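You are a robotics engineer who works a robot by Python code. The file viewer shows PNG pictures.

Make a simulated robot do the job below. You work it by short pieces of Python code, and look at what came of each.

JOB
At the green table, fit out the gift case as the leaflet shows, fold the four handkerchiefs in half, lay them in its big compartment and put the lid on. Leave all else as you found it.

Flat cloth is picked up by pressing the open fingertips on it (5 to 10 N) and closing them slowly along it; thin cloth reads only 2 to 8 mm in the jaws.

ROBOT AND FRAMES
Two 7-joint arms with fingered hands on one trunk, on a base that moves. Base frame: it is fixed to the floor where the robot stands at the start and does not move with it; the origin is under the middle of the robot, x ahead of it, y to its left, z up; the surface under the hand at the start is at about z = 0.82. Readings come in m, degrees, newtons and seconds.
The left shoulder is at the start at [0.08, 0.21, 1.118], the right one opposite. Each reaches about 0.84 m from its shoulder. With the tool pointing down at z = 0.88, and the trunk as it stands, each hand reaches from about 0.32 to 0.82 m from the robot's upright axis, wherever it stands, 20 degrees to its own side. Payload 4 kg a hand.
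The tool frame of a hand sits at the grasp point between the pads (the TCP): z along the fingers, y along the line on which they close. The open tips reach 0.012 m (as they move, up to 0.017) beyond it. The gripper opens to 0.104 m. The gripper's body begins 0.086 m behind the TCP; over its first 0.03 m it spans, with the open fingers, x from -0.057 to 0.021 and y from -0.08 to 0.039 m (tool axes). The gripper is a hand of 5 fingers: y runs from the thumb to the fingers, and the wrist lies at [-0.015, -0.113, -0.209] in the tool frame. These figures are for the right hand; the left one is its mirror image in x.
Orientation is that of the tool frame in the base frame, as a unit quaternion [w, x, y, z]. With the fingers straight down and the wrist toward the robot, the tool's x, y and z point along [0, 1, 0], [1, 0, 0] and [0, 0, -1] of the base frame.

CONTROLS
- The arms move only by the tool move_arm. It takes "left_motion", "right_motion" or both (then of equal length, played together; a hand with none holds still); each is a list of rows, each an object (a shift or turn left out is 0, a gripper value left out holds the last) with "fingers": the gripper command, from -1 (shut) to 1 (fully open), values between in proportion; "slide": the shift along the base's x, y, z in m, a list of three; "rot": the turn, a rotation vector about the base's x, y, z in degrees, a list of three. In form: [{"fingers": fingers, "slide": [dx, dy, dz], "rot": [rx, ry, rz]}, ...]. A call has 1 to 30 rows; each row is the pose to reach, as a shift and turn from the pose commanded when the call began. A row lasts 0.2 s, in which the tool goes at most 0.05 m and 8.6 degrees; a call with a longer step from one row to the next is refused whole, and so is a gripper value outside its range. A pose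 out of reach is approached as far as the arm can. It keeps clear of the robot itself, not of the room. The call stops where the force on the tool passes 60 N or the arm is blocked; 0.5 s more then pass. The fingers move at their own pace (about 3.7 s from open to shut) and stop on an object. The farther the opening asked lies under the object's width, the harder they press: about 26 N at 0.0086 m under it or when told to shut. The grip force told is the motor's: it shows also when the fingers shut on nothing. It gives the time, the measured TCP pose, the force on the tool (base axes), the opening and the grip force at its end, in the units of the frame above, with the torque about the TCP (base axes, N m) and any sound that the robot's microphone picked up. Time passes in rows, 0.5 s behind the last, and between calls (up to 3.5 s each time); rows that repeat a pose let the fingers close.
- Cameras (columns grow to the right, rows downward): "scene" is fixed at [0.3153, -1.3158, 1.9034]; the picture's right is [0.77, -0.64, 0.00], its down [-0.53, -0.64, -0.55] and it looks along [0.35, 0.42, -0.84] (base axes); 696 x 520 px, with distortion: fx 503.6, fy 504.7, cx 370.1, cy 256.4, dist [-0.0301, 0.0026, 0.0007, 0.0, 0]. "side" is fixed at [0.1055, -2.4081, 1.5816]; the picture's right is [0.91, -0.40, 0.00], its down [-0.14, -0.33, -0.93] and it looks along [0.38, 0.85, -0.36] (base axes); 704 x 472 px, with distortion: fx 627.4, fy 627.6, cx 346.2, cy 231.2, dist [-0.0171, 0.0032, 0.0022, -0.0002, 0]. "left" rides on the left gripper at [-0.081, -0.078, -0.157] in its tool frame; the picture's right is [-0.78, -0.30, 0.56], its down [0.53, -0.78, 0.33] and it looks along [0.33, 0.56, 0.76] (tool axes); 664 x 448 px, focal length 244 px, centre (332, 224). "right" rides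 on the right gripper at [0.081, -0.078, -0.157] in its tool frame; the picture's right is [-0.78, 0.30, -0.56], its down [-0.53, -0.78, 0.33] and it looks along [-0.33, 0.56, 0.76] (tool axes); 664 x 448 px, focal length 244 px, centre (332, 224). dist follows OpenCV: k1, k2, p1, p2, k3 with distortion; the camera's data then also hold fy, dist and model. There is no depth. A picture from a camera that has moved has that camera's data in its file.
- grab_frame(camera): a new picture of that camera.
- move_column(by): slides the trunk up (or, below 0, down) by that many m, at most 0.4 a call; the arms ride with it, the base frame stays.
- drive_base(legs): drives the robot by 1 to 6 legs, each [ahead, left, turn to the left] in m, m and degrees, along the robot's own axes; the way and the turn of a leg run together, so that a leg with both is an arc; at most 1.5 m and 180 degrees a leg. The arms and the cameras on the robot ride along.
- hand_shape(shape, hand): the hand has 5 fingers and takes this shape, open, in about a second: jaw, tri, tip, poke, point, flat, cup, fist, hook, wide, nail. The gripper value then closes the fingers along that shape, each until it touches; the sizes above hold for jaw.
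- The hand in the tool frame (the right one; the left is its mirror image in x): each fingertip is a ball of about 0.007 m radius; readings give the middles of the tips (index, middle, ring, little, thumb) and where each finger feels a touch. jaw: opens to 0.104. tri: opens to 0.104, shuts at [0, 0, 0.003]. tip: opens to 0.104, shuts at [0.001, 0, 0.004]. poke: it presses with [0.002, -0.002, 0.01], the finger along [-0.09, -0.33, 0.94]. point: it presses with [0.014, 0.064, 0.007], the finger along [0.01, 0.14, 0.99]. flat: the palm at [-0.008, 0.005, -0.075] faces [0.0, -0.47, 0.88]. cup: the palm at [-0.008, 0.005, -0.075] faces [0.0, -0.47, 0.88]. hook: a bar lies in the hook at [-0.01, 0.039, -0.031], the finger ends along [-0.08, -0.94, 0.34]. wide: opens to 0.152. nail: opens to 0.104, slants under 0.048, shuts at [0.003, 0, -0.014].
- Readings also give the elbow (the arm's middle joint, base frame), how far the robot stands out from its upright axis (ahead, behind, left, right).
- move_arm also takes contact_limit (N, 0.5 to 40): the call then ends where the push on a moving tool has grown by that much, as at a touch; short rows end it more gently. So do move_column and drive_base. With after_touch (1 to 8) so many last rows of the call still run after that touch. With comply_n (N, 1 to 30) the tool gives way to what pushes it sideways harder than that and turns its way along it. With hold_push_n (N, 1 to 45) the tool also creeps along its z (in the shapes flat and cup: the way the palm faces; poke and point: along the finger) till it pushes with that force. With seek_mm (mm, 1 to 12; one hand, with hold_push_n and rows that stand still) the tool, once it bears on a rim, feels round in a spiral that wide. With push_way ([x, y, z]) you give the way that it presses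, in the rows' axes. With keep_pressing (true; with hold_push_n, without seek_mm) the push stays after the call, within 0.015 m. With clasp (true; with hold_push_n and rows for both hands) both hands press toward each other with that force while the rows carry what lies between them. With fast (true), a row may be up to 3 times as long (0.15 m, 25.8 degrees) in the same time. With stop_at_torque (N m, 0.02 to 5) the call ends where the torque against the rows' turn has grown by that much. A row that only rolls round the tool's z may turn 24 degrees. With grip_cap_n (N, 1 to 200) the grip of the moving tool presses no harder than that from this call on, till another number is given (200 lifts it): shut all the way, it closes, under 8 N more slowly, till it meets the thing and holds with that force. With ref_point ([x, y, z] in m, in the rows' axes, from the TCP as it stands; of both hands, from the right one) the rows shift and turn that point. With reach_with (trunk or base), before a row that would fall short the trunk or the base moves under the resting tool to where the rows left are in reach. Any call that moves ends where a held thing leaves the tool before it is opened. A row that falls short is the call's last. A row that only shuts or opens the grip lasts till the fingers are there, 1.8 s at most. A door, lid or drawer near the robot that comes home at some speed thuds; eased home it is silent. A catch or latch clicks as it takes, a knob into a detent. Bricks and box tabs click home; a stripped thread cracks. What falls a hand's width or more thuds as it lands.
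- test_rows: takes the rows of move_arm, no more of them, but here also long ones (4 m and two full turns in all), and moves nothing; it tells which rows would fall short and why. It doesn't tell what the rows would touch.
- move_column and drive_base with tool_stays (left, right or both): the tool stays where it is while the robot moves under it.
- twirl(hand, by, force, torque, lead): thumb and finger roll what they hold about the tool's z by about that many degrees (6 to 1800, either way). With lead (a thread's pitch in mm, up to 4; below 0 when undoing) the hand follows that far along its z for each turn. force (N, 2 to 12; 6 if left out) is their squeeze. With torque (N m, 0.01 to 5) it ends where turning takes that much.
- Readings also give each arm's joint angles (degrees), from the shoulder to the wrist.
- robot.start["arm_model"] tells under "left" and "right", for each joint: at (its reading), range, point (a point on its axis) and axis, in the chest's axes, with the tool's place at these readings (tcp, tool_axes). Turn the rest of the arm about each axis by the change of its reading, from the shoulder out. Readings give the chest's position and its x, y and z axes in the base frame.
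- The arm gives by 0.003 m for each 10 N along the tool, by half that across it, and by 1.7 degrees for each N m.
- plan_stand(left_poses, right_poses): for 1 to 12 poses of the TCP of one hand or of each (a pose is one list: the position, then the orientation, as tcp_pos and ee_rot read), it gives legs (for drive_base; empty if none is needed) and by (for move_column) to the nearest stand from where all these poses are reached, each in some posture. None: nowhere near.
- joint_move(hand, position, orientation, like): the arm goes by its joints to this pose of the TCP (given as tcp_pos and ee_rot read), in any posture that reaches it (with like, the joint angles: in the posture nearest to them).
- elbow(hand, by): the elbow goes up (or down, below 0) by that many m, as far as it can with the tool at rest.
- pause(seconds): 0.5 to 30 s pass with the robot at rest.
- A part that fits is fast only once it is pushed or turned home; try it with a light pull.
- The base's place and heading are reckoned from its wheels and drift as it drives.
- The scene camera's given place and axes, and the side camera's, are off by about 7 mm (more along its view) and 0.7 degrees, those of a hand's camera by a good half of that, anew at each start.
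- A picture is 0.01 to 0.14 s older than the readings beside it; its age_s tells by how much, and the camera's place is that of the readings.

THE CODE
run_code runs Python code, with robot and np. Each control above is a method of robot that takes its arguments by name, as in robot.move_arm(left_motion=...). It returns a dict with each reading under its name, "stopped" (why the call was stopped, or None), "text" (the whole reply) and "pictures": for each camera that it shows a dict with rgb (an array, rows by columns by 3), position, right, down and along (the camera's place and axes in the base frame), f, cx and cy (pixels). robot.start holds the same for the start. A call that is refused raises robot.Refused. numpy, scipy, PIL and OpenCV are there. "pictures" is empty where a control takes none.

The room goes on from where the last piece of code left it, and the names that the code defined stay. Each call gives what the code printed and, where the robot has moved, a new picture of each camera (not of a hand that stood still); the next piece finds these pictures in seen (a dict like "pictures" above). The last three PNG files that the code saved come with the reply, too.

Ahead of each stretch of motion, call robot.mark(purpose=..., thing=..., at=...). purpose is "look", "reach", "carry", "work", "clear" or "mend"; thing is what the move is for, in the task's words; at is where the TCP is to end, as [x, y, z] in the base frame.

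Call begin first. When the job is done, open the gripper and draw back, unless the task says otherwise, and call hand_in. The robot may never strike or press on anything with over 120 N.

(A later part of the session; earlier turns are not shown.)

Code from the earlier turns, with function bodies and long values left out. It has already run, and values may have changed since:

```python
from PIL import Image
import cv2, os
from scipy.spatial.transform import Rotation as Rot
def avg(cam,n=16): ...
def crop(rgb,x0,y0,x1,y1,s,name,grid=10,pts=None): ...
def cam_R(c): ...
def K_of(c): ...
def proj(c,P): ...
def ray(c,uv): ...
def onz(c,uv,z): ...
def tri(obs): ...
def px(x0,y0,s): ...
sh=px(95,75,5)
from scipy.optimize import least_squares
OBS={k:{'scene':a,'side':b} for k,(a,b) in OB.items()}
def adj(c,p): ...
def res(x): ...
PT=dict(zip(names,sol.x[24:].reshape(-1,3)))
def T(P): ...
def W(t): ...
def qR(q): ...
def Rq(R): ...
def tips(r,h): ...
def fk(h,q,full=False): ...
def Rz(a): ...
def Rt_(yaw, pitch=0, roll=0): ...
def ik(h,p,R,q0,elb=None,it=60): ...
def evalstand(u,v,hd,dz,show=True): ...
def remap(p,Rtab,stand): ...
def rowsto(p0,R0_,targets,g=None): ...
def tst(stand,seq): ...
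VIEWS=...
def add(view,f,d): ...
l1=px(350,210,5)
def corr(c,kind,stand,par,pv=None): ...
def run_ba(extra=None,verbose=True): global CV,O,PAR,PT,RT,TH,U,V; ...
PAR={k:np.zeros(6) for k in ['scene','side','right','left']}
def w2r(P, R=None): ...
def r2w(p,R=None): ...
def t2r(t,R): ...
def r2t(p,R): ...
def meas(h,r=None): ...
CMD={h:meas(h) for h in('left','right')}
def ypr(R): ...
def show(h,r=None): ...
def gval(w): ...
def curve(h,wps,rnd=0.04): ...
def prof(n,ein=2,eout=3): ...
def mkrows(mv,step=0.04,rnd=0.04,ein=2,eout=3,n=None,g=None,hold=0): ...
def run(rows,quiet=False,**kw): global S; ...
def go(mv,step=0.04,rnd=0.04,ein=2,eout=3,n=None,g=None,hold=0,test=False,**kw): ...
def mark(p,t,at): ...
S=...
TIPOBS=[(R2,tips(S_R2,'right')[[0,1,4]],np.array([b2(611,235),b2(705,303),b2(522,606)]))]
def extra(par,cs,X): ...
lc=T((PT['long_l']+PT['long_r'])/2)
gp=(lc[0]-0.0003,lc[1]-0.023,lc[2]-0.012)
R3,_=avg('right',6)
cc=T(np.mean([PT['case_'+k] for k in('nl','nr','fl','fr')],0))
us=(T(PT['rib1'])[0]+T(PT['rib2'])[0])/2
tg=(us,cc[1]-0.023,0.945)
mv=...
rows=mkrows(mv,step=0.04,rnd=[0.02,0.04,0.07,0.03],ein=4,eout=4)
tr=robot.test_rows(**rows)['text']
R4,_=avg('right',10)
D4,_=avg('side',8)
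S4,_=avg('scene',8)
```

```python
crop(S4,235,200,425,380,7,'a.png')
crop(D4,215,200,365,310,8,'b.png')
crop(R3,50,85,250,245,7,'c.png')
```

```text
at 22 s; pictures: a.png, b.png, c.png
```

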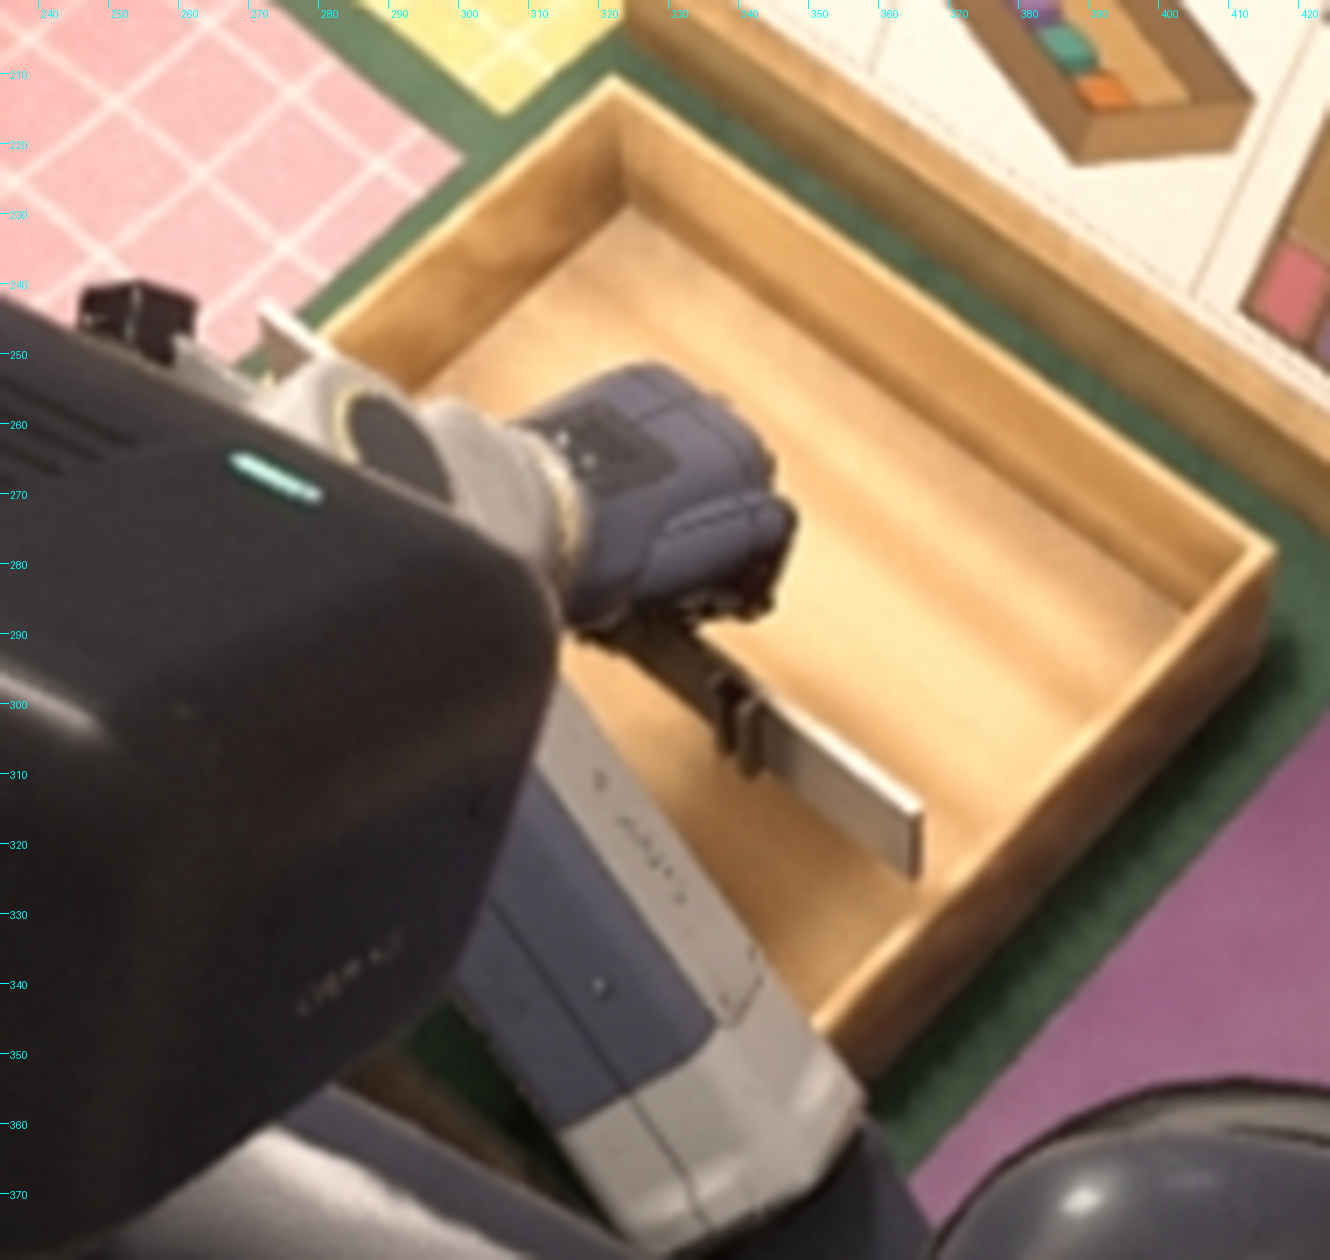

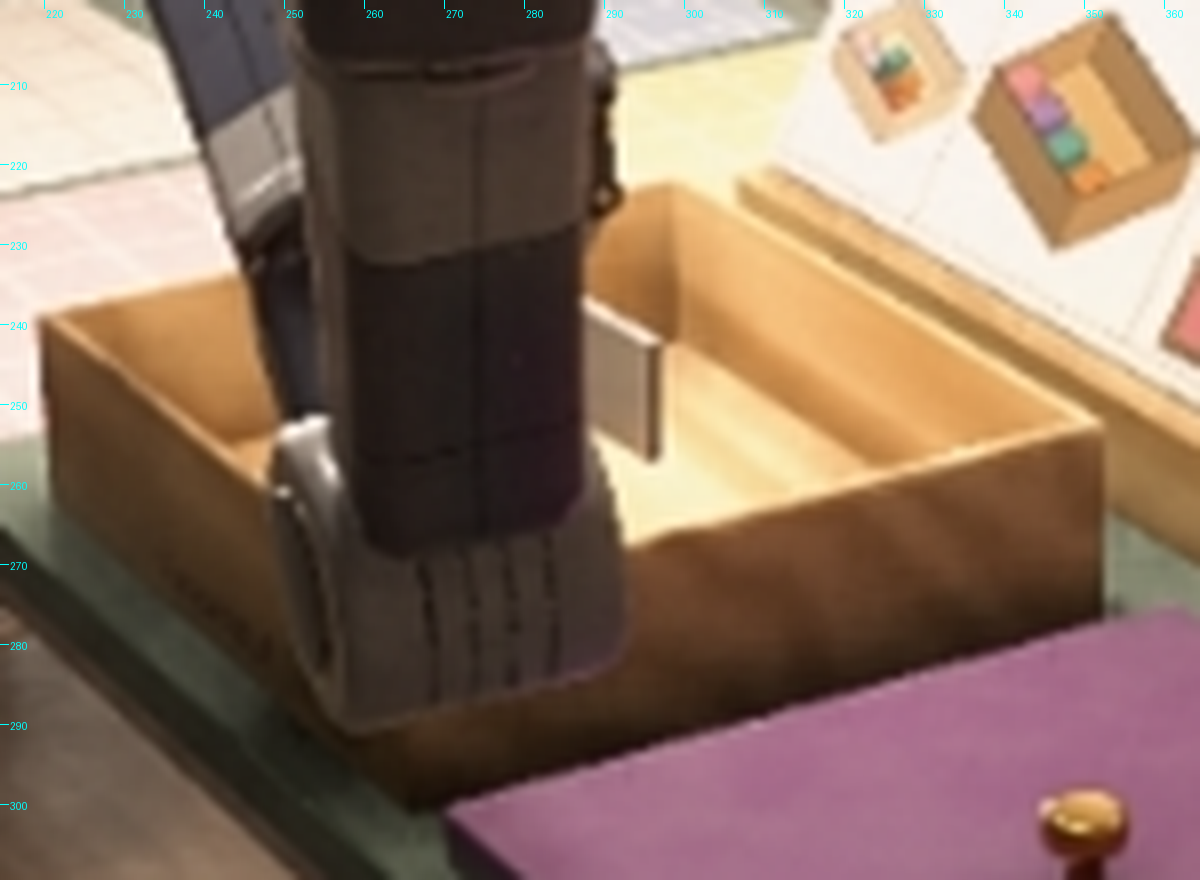

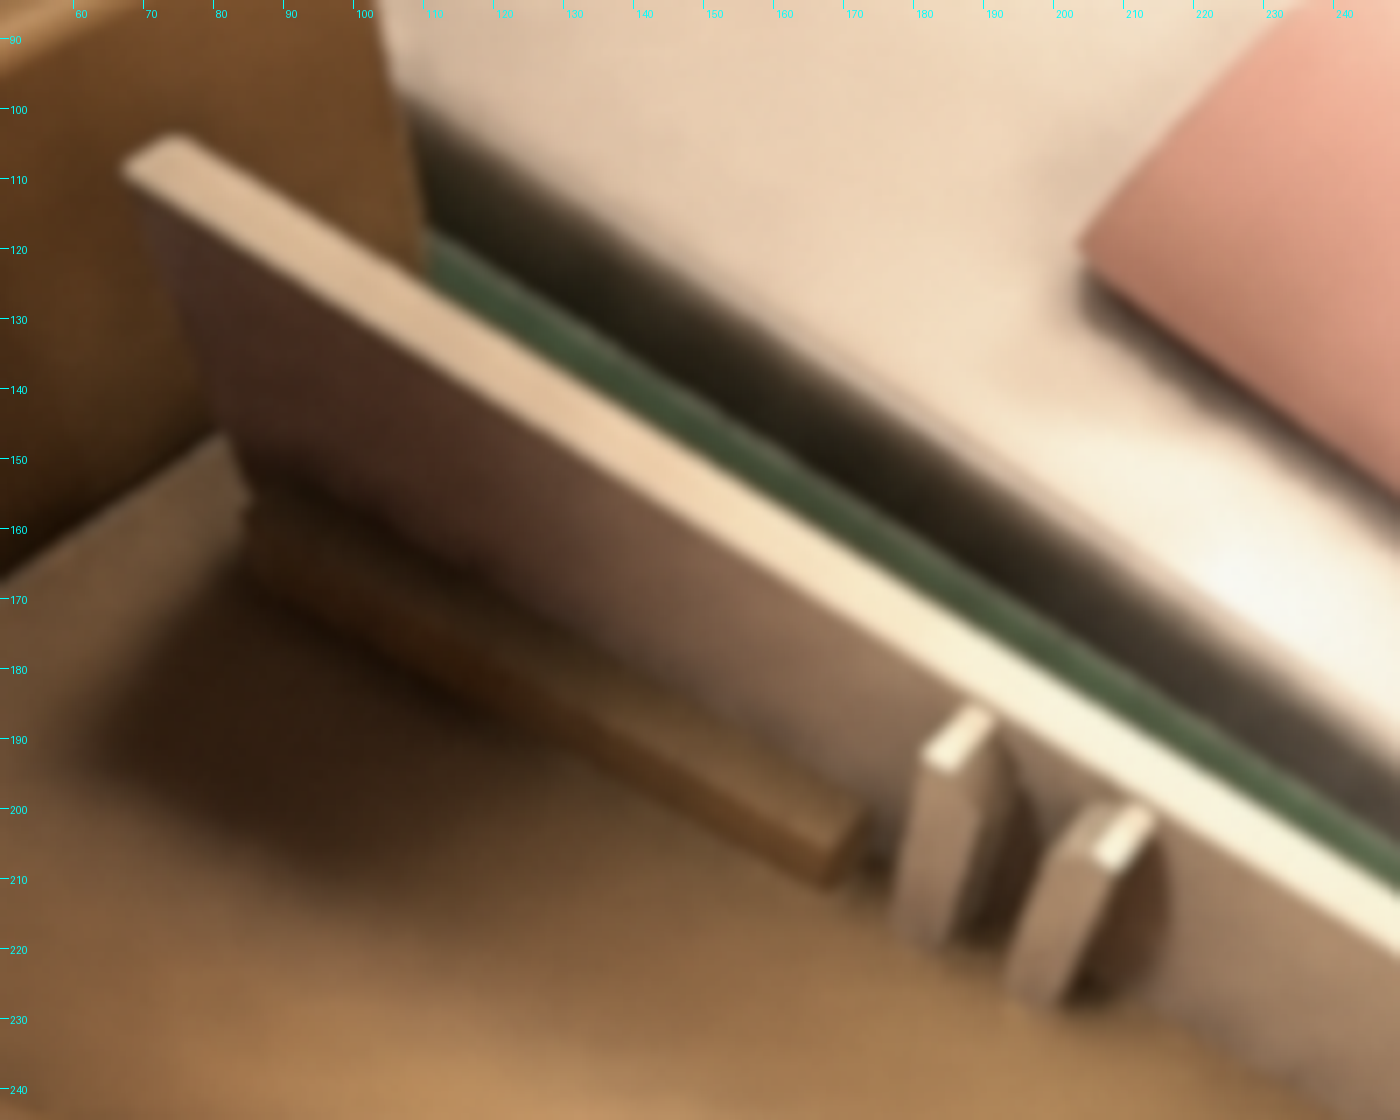

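```python
VIEWS['R4']=(R4,'right',1)
a4=px(50,45,7); b4=px(250,230,6); c4=px(0,280,6); s4=px(235,200,7); d4=px(215,200,8)
add('R4',a4,{'case_fl':(1187,85),'floor_fl':(1125,447),'rib1':(303,1024),'rib2':(408,935),'p_fr':(663,264),'y_nr':(747,195)})
add('R4',b4,{'floor_nr':(455,1140)}); add('L1',l1,{'floor_nr':(1256,1176),'n1':(297,955),'n2':(337,967),'n3':(549,1023),'n4':(598,1037),'p_fr':(42,275),'y_nr':(38,229)})
add('R4',c4,{'n1':(520,347),'n2':(660,392),'n3':(1178,573),'n4':(1280,614)})
add('scene',sh,{'p_fr':(1033,738),'y_nr':(1059,709)})
run_ba(extra)
for k in ['long_l','long_r','case_fr','case_fl','case_nl','case_nr','floor_fl','floor_nr','rib1','rib2','n1','n2','n3','n4','tab_nl']: print(k,T(PT[k]))
# plate model: axes as table (u thickness, v length, z up), origin top centre
def fitplate(obs,x0,prior):
    def pts(x,m): return W(x[:3]+Rot.from_euler('ZYX',x[3:6],degrees=True).apply(m(x)))
    def res(x): return np.r_[np.concatenate([(proj(c,pts(x,m))[0]-uv)/s for c,m,uv,s in obs]),prior(x)]
    so=least_squares(res,x0,x_scale='jac'); cov=np.linalg.inv(so.jac.T@so.jac)
    print('fit',so.x,'\n sd',np.sqrt(np.diag(cov)),'\n res',so.fun.round(1)); return so.x
t2=0.0025
obs=[(CV['R4'],lambda x:[-t2,x[6]/2,0],a4(166,492),.4),(CV['R4'],lambda x:[t2,x[6]/2,0],a4(222,457),.6),(CV['R4'],lambda x:[-t2,x[6]/2,-x[7]],a4(275,828),.4),
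(CV['R4'],lambda x:[-t2,-x[6]/2,-x[7]],b4(930,650),.7),
(CV['R4'],lambda x:[-t2-x[8],x[9]+.0075,-x[7]],a4(888,1235),.5),(CV['R4'],lambda x:[-t2-x[8],x[9]-.0075,-x[7]],a4(1040,1316),.5),
(CV['R4'],lambda x:[-t2-x[8],.0075,-x[7]],b4(120,248),.5),(CV['R4'],lambda x:[-t2-x[8],-.0075,-x[7]],b4(218,307),.5),
(CV['R4'],lambda x:[-t2-x[8],x[9]+.0073,-x[10]],a4(935,1040),.5),(CV['R4'],lambda x:[-t2-x[8],x[9]-.0073,-x[10]],a4(1099,1138),.5),
(CV['R4'],lambda x:[-t2-x[8],.0073,-x[10]],b4(250,162),.5),(CV['R4'],lambda x:[-t2-x[8],-.0073,-x[10]],b4(355,220),.5),
(CV['scene'],lambda x:[0,-x[6]/2,0],s4(918,812),.4),(CV['scene'],lambda x:[0,-x[6]/2,-x[7]],s4(916,878),.4),(CV['scene'],lambda x:[0,x[6]/2,0],s4(265,305),.5),
(CV['side'],lambda x:[0,-x[6]/2,0],d4(655,346),.4),(CV['side'],lambda x:[0,-x[6]/2,-x[7]],d4(654,461),.4)]
x=fitplate(obs,np.array([0.123,-0.736,0.957,0,0,0,0.288,0.044,0.006,0.074,0.002]),lambda x:np.array([(x[6]-0.288)/0.001,(x[9]-0.074)/0.0005]))
show('right')
```

```text
TH 9.454367109187734 rms 0.5248658752470069
scene [-0.0054  0.001   0.0026] [-0.7128  0.3478 -0.1699]
side [-0.0002  0.0001  0.0047] [-0.1836  0.1128  0.1002]
right [0.0049 0.001  0.0043] [0.279  0.4576 0.0859]
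left [ 0.0013  0.0018 -0.0012] [-0.2948  0.2161  0.041 ]
stand 1 [ 0.0033 -0.0004] 0.16920348492340284
scene 0.25 []
side 0.3 [('b_fr', np.float64(1.2))]
right 0.16 []
left 0.15 []
L1 0.23 []
R1 0.29 []
R2 0.19 []
R4 0.13 []
long_l [ 0.5332 -0.9687  0.8688]
long_r [ 0.5339 -1.2568  0.869 ]
case_fr [ 0.2956 -0.8878  0.8968]
case_fl [ 0.2946 -0.5844  0.8967]
case_nl [ 0.0218 -0.5845  0.8967]
case_nr [ 0.0217 -0.888   0.8968]
floor_fl [ 0.2886 -0.5916  0.8288]
floor_nr [ 0.0297 -0.8811  0.8304]
rib1 [ 0.1162 -0.595   0.8688]
rib2 [ 0.1298 -0.5952  0.8694]
n1 [ 0.0315 -0.6556  0.8656]
n2 [ 0.0321 -0.6697  0.8696]
n3 [ 0.0318 -0.7297  0.8676]
n4 [ 0.0316 -0.7428  0.8705]
tab_nl [0.     0.     0.8197]
fit [ 0.1221 -0.7382  0.957  -0.6255  3.0956 -2.7074  0.2867  0.0419  0.006   0.0742  0.002 ] 
 sd [0.0003 0.0002 0.0004 0.1    0.342  0.1517 0.0006 0.0004 0.0003 0.0002 0.0006] 
 res [-0.3 -0.2  1.   0.7 -0.4 -0.5  0.5  0.6  1.5  0.4 -0.8 -0.4 -0.1  1.  -0.4 -1.1 -0.6  0.1  0.3 -0.1 -0.4 -0.7  0.4  0.8 -0.1 -0.9  0.8  0.3 -0.8 -0.3 -0.
 -0.5  0.4  1.2 -1.3  0.5]
right tcp [ 0.122  -0.7607  0.9451] yaw,aboutV,aboutU [ 0.37  0.09 -0.07] cmd [ 0.1221 -0.7599  0.945 ] [0.08 0.   0.  ] F [ 1.2 -0.9  1.5] M [0.15 0.43 0.3 ] w 0.0 grip 25.9
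at 22 s; pictures: none, as the robot has not moved
```

```python
def retarget(h,pobj,Robj,pnew,Rnew=np.eye(3)):
    pc,Rc=r2t(*CMD[h]); dR=Rnew@Robj.T
    return np.array(pnew)+dR@(pc-pobj), dR@Rc
Rp=Rot.from_euler('ZYX',x[3:6],degrees=True).as_matrix()
p,R=retarget('right',x[:3],Rp,(0.1230,-0.7362,0.944)); print(p,ypr(R))
mark('carry','long divider',p)
go({'right':[(p,R)]},n=4)
R5,_=avg('right',10); S_R5=S; D5,_=avg('side',8); S5,_=avg('scene',8)
crop(R5,50,45,250,245,7,'a.png'); crop(R5,250,230,440,448,6,'b.png')
im=Image.new('RGB',(1330,1500)); crop(S5,235,220,425,340,7,'t1.png'); crop(D5,215,220,365,300,8,'t2.png'); im.paste(Image.open('t1.png'),(0,0)); im.paste(Image.open('t2.png'),(0,850)); os.remove('t1.png');os.remove('t2.png'); im.save('c.png')
```

```text
[ 0.1239 -0.7573  0.931 ] [ 0.5624 -3.1255  2.6729]
right tcp [ 0.1238 -0.7586  0.9313] yaw,aboutV,aboutU [ 0.55 -3.08  2.75] cmd [ 0.1239 -0.7573  0.931 ] [ 0.56 -3.13  2.67] F [ 2.3 -1.2  3.1] M [0.16 0.71 0.24] w 0.0 grip 25.9
t 23.0 rows 4 stopped: None ['right_touch: [[0.0079, 0.0018, 0.0041], [-0.0098, 0.0012, 0.0031], -, -, [-0.0014, -0.0033, 0.0031]]', "right joints allow a turn about the tool's z of: [140.0, -270.0]"]
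at 23 s; pictures: scene, right, side, a.png, b.png, c.png
```

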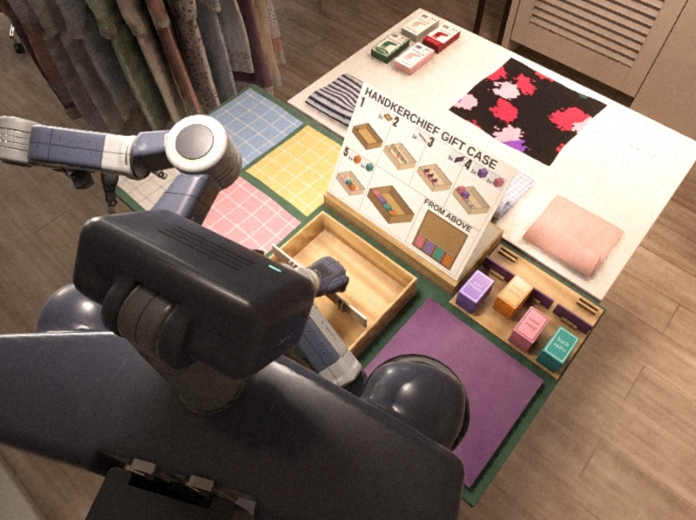

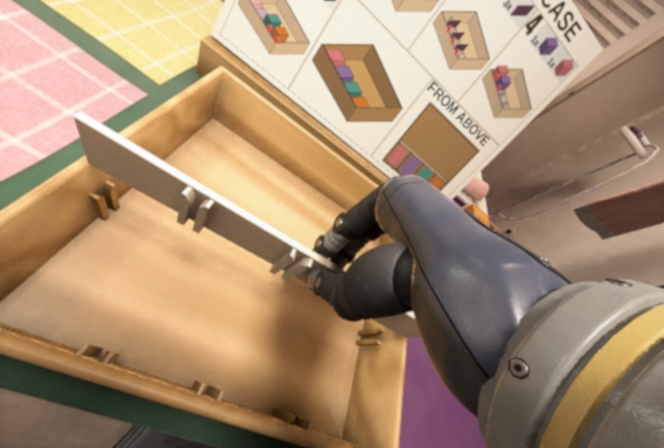

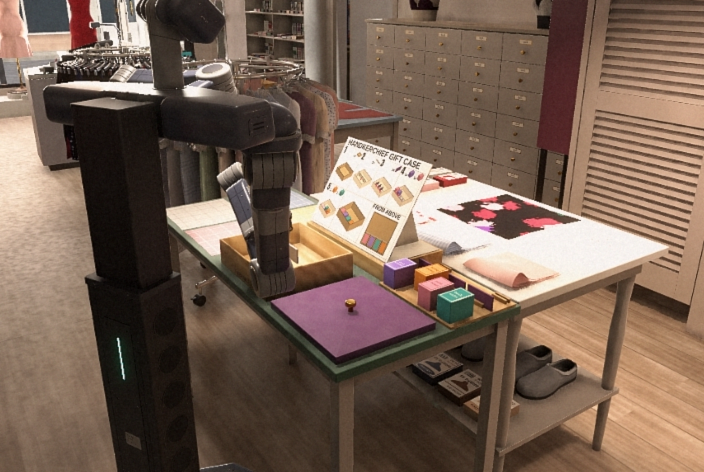

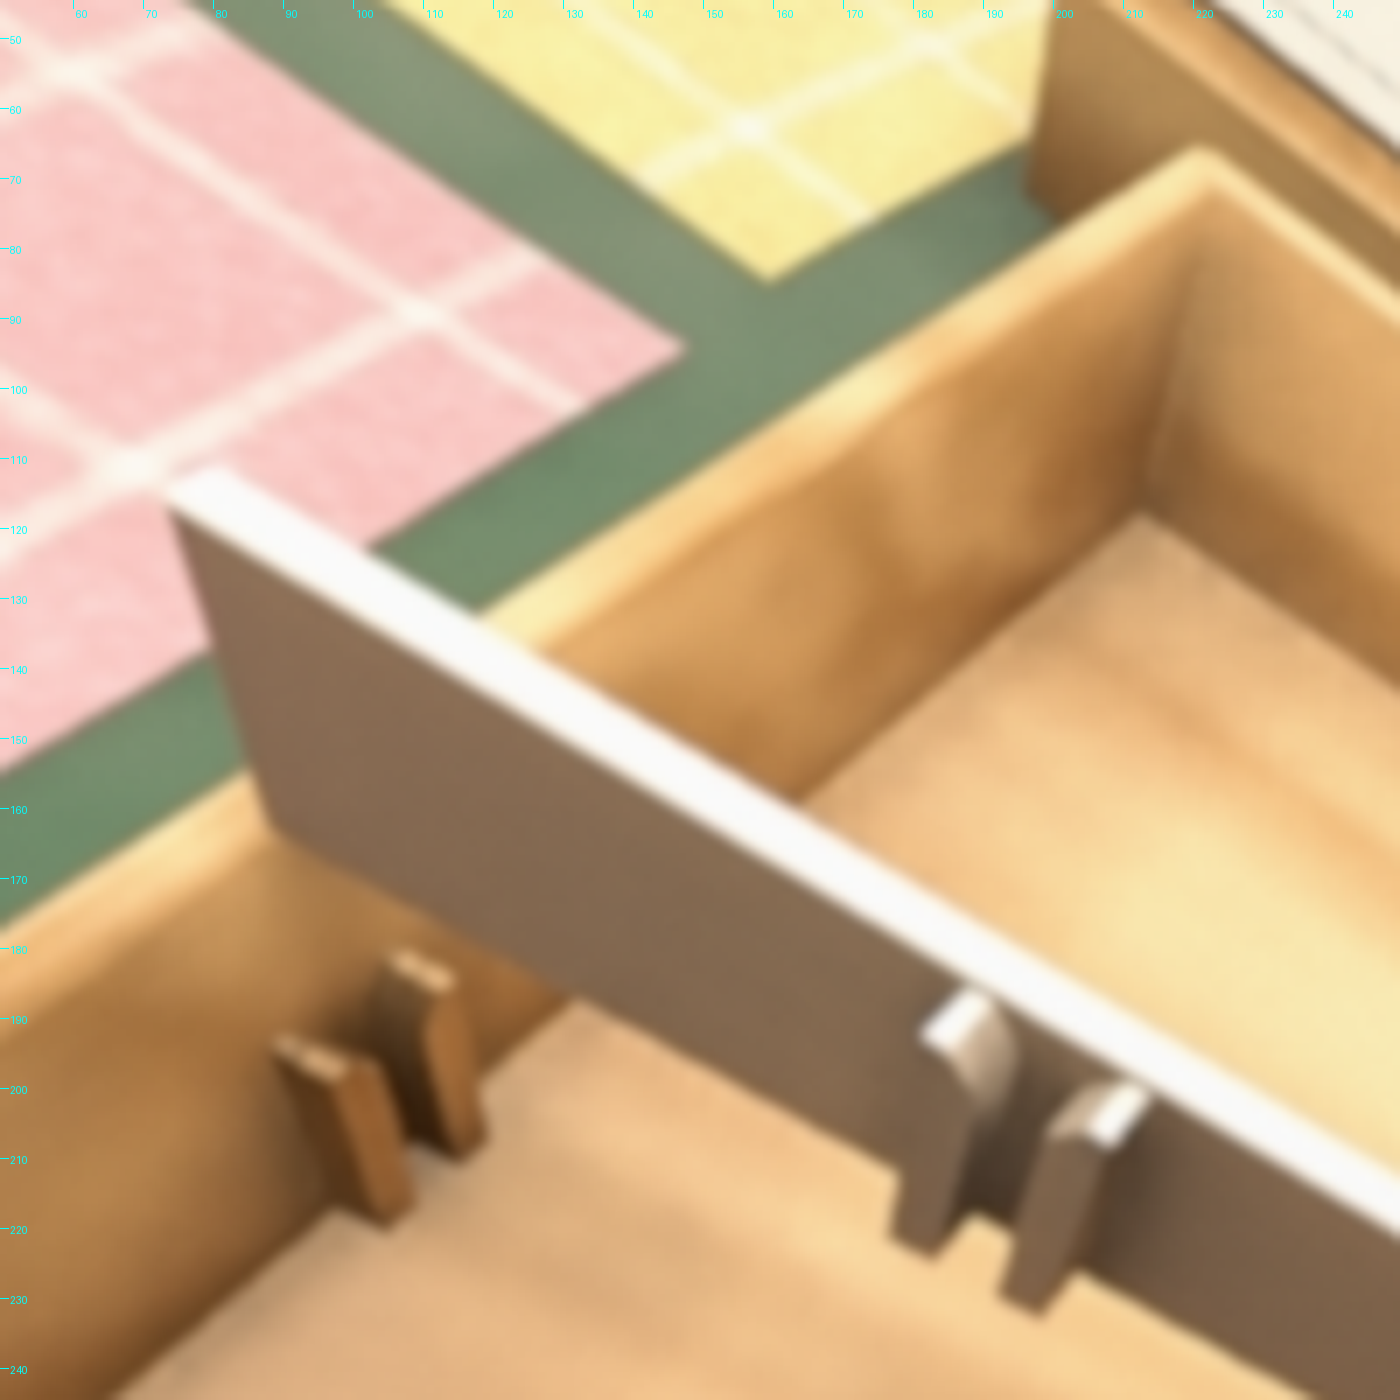

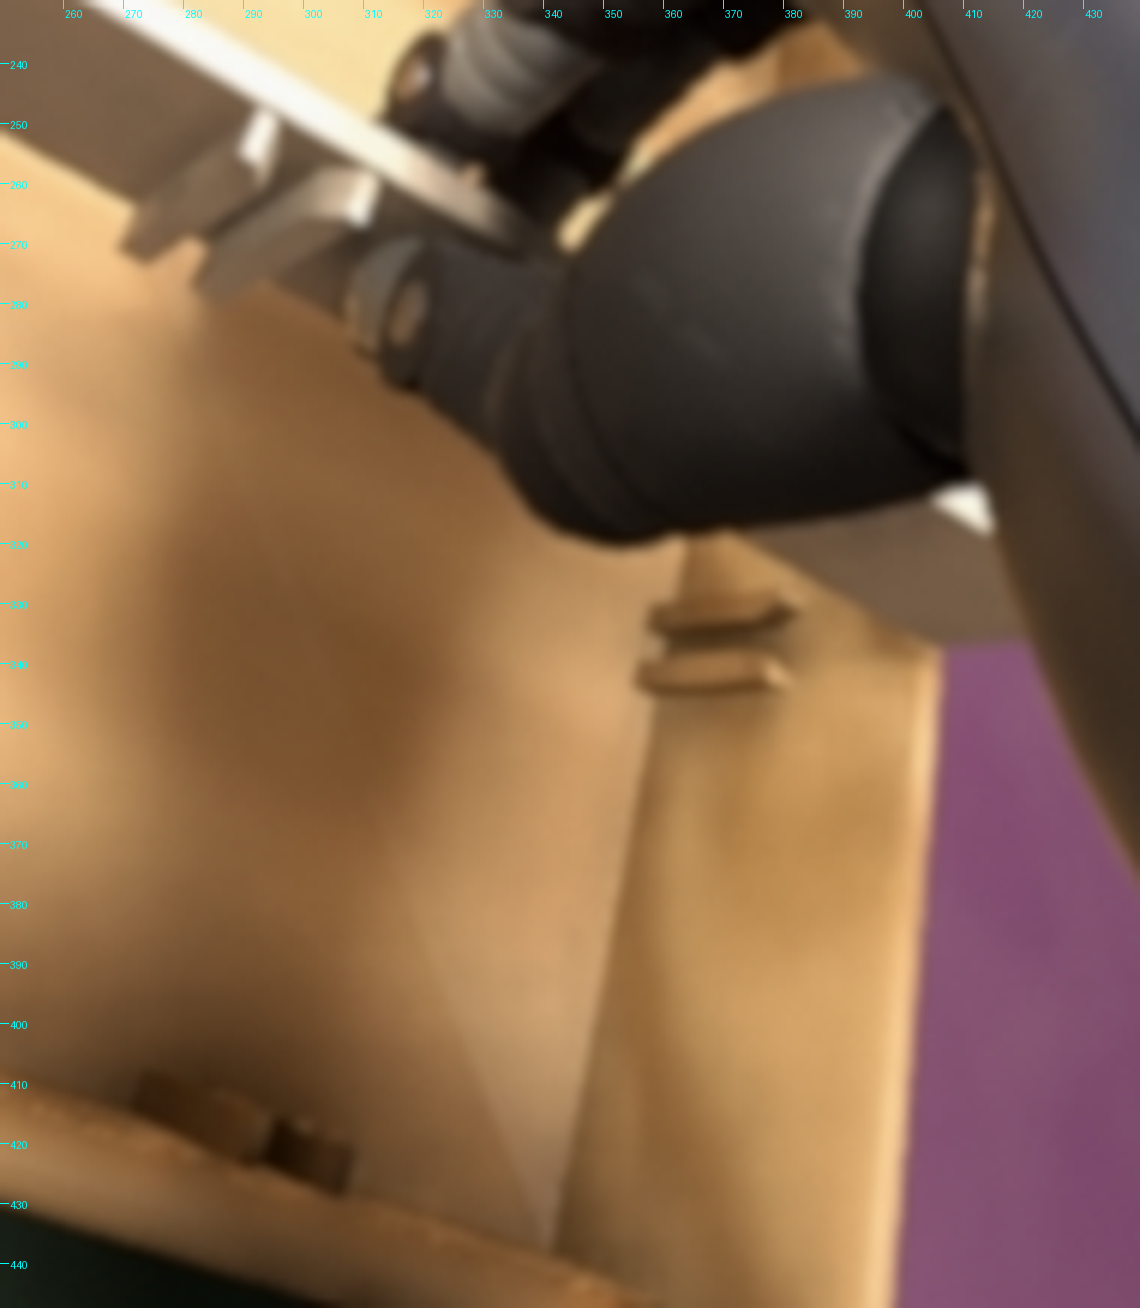

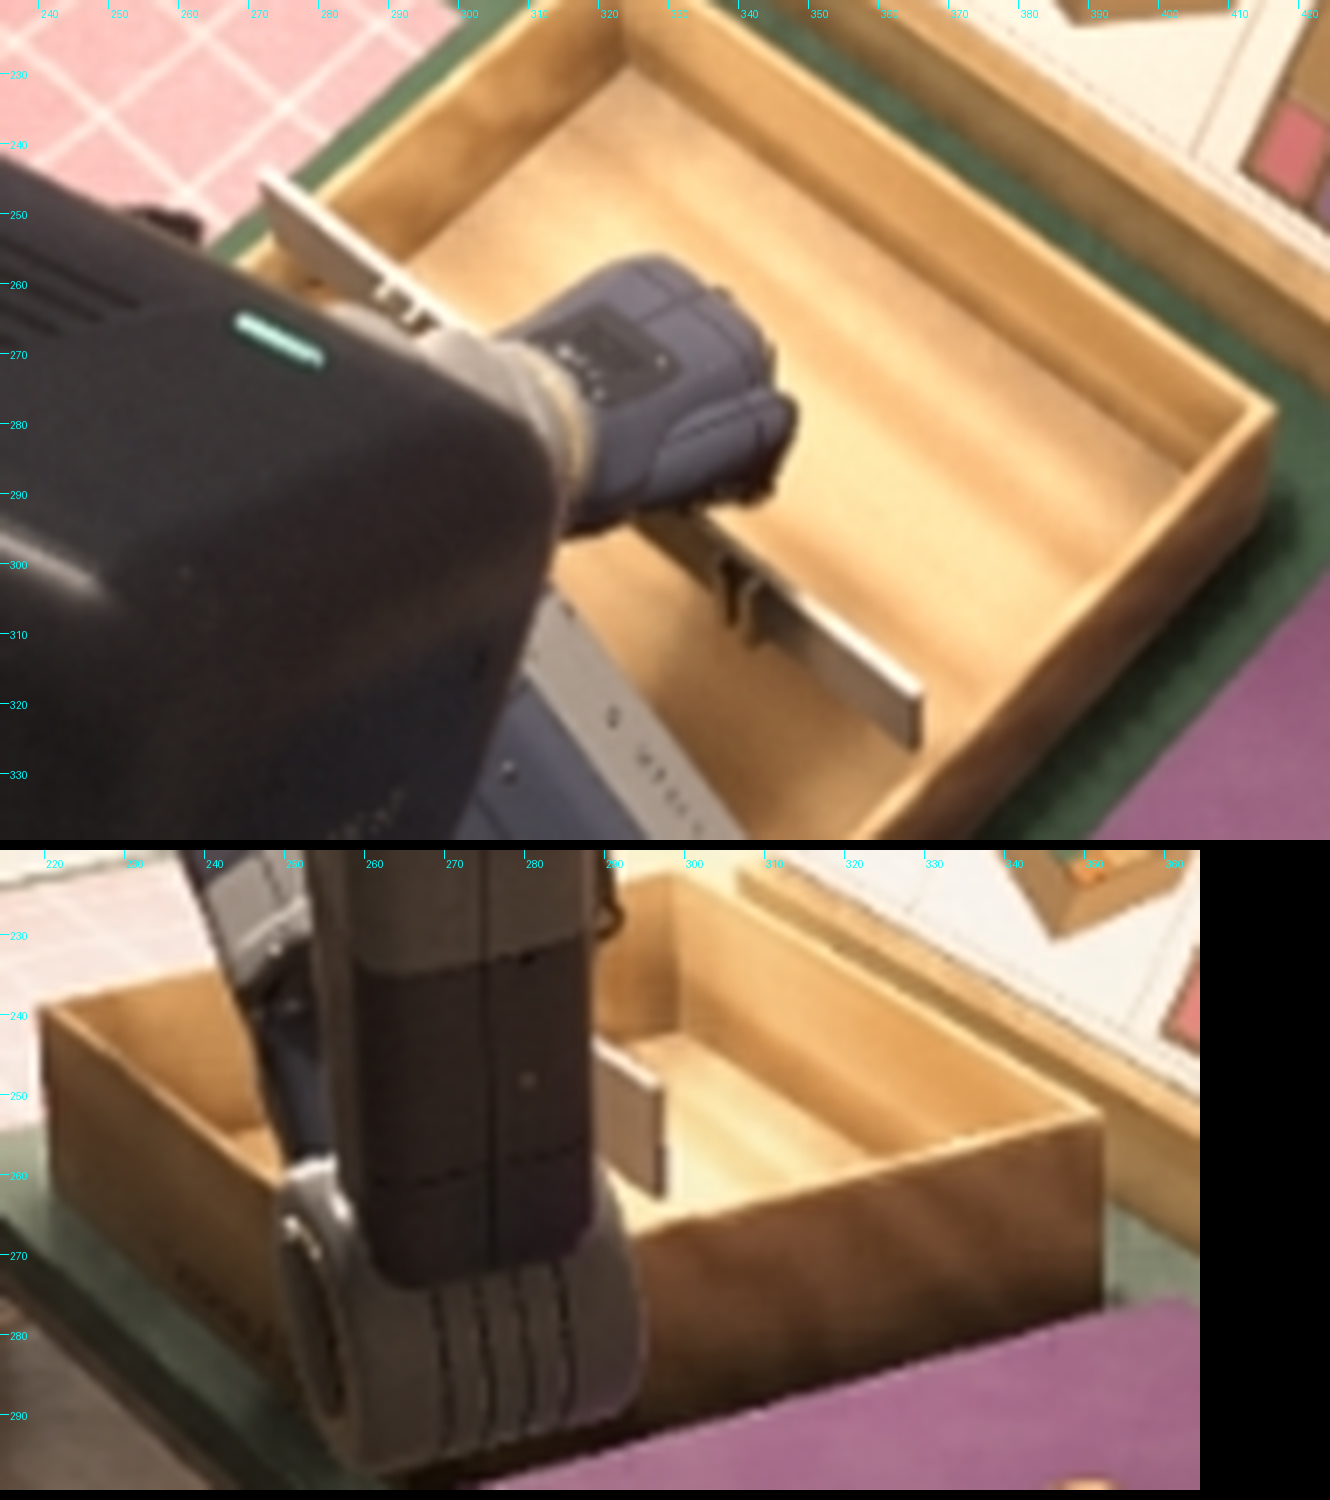

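```python
VIEWS['R5']=(R5,'right',1); s5=px(235,220,7); d5=lambda X,Y:px(215,220,8)(X,Y-850)
add('R5',a4,{'case_fl':(1201,143),'floor_fl':(1140,512),'rib1':(312,1060),'rib2':(422,971),'p_fr':(690,347),'y_nr':(770,285)})
add('R5',b4,{'floor_nr':(553,1252),'rib3':(773,680),'rib4':(790,604)}); add('L1',l1,{'rib4':(1172,730),'rib3':(1186,794)})
run_ba(extra,False)
c=CV['R5']; zf=0.829
for p in [a4(1140,512),a4(800,805),a4(575,1000),a4(110,1398),b4(688,540),b4(655,690),b4(553,1252),a4(415,1200),a4(455,1163),b4(640,660),b4(655,630)]: print(T(onz(c,p,zf)))
for k in ['rib1','rib2','rib3','rib4']: print(k,T(PT[k]))
obs=[(c,lambda x:[-t2,x[6]/2,0],a4(163,495),.4),(c,lambda x:[t2,x[6]/2,0],a4(220,460),.6),(c,lambda x:[-t2,x[6]/2,-x[7]],a4(273,830),.4),
(c,lambda x:[-t2,-x[6]/2,-x[7]],b4(926,647),.7),
(c,lambda x:[-t2-x[8],x[9]+.0075,-x[7]],a4(887,1238),.5),(c,lambda x:[-t2-x[8],x[9]-.0075,-x[7]],a4(1039,1319),.5),
(c,lambda x:[-t2-x[8],.0075,-x[7]],b4(118,249),.5),(c,lambda x:[-t2-x[8],-.0075,-x[7]],b4(216,307),.5),
(c,lambda x:[-t2-x[8],x[9]+.0073,-x[10]],a4(933,1041),.5),(c,lambda x:[-t2-x[8],x[9]-.0073,-x[10]],a4(1098,1139),.5),
(c,lambda x:[-t2-x[8],.0073,-x[10]],b4(250,162),.5),(c,lambda x:[-t2-x[8],-.0073,-x[10]],b4(355,220),.5),
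(CV['scene'],lambda x:[0,-x[6]/2,0],s5(918,693),.4),(CV['scene'],lambda x:[0,-x[6]/2,-x[7]],s5(917,750),.4),(CV['scene'],lambda x:[0,x[6]/2,0],s5(265,174),.5),
(CV['side'],lambda x:[0,-x[6]/2,0],d5(659,1087),.4),(CV['side'],lambda x:[0,-x[6]/2,-x[7]],d5(661,1198),.4)]
x=fitplate(obs,np.array([0.123,-0.736,0.944,0,0,0,0.288,0.044,0.006,0.074,0.002]),lambda x:np.array([(x[6]-0.288)/0.001,(x[9]-0.074)/0.0005]))
show('right')
```

```text
[ 0.2881 -0.5914  0.829 ]
[ 0.1976 -0.5915  0.829 ]
[ 0.1533 -0.5916  0.829 ]
[ 0.0863 -0.5915  0.829 ]
[ 0.1477 -0.8814  0.829 ]
[ 0.1168 -0.8804  0.829 ]
[ 0.0292 -0.8816  0.829 ]
[ 0.1203 -0.5969  0.829 ]
[ 0.1266 -0.5968  0.829 ]
[ 0.1207 -0.8754  0.829 ]
[ 0.1274 -0.8775  0.829 ]
rib1 [ 0.1161 -0.5949  0.8682]
rib2 [ 0.1298 -0.5952  0.8691]
rib3 [ 0.1163 -0.8793  0.8651]
rib4 [ 0.1303 -0.8794  0.8664]
fit [ 0.1229 -0.7368  0.9443 -0.1033 -0.153   0.2104  0.2863  0.042   0.0063  0.074   0.0016] 
 sd [0.0003 0.0002 0.0004 0.0993 0.3406 0.1498 0.0006 0.0004 0.0003 0.0002 0.0006] 
 res [-0.3 -0.2  0.7  0.6 -0.2 -0.2  1.2  0.4  1.3  0.5 -0.9 -0.4  0.1  0.9 -0.2 -0.9 -0.6  0.1  0.2 -0.1 -0.6 -0.9  0.4  0.7 -0.1 -0.4  0.4  0.1 -1.  -0.8 -0.1
  0.2  0.5  1.7 -1.7  0. ]
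right tcp [ 0.1236 -0.7587  0.9313] yaw,aboutV,aboutU [ 0.56 -3.08  2.75] cmd [ 0.1237 -0.7573  0.931 ] [ 0.58 -3.13  2.67] F [ 2.3 -1.2  3.1] M [0.16 0.71 0.24] w 0.0 grip 25.9
at 23 s; pictures: none, as the robot has not moved
```

```python
pc,Rc=r2t(*CMD['right']); p1=pc+[0.0005,0.0003,-0.006]; p2=pc+[0.0005,0.0003,-0.077]
mark('work','long divider into its grooves',p2)
go({'right':[(p1,Rc),(p2,Rc)]},step=0.006,ein=0,eout=2,rnd=0.001,contact_limit=7); print(S['right_elbow'])
```

```text
right tcp [ 0.1244 -0.7579  0.8967] yaw,aboutV,aboutU [ 0.56 -3.08  2.75] cmd [ 0.1244 -0.7579  0.8967] [ 0.56 -3.08  2.75] F [-2.6  0.9 -2.1] M [-0.16 -0.61  0.03] w 0.0 grip 26.1
t 25.4 rows 14 stopped: stopped in row 8 (right hand): the force on the tool changed by as much as was asked; the commanded pose now lies on the row's line, as far along as the tool got ['right_touch: [[0.008, 0.0014, 0.0043], [-0.0102, 0.003, 0.0027], -, -, [-0.0013, -0.0031, 0.003]]', "right joints allow a turn about the tool's z of: [140.0, -270.0]", "stopped in row 8 (right hand): the force on the tool changed by as much as was asked; the commanded pose now lies on the row's line, as far along as the tool got"]
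[0.469, -1.154, 0.966]
at 25 s; pictures: scene, right, side
```

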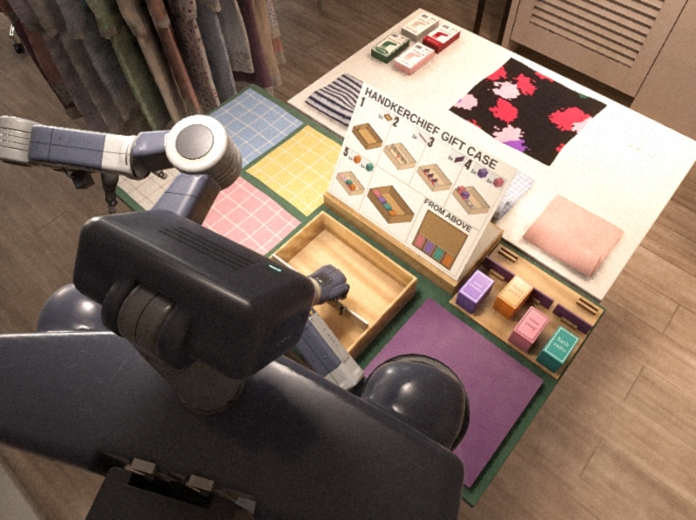

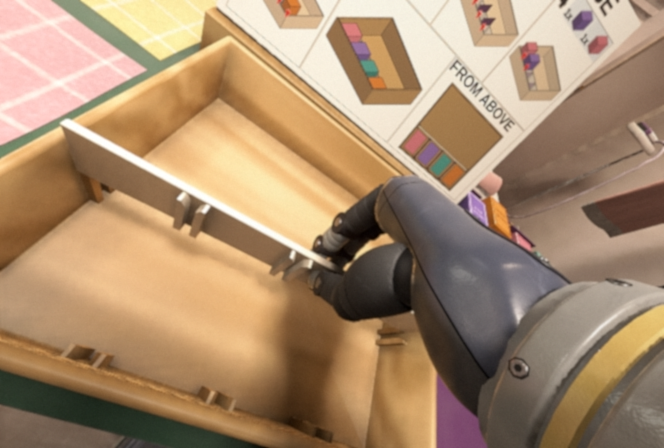

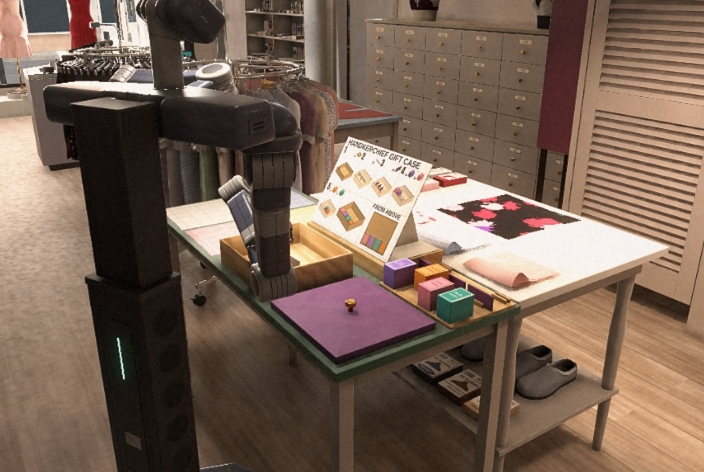

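```python
def stack(name,*specs):
    ims=[]
    for sp in specs:
        crop(*sp,'/tmp/t.png'); ims.append(Image.open('/tmp/t.png').copy())
    im=Image.new('RGB',(max(i.width for i in ims),sum(i.height for i in ims))); y=0
    for i in ims: im.paste(i,(0,y)); y+=i.height
    im.save(name)
R6,_=avg('right',10); S_R6=S; D6,_=avg('side',8); S6,_=avg('scene',8)
crop(R6,50,45,250,245,7,'a.png'); crop(R6,250,230,440,448,6,'b.png')
stack('c.png',(S6,235,220,425,340,7),(D6,215,220,365,300,8))
```

```text
at 25 s; pictures: b.png, t.png, c.png
```

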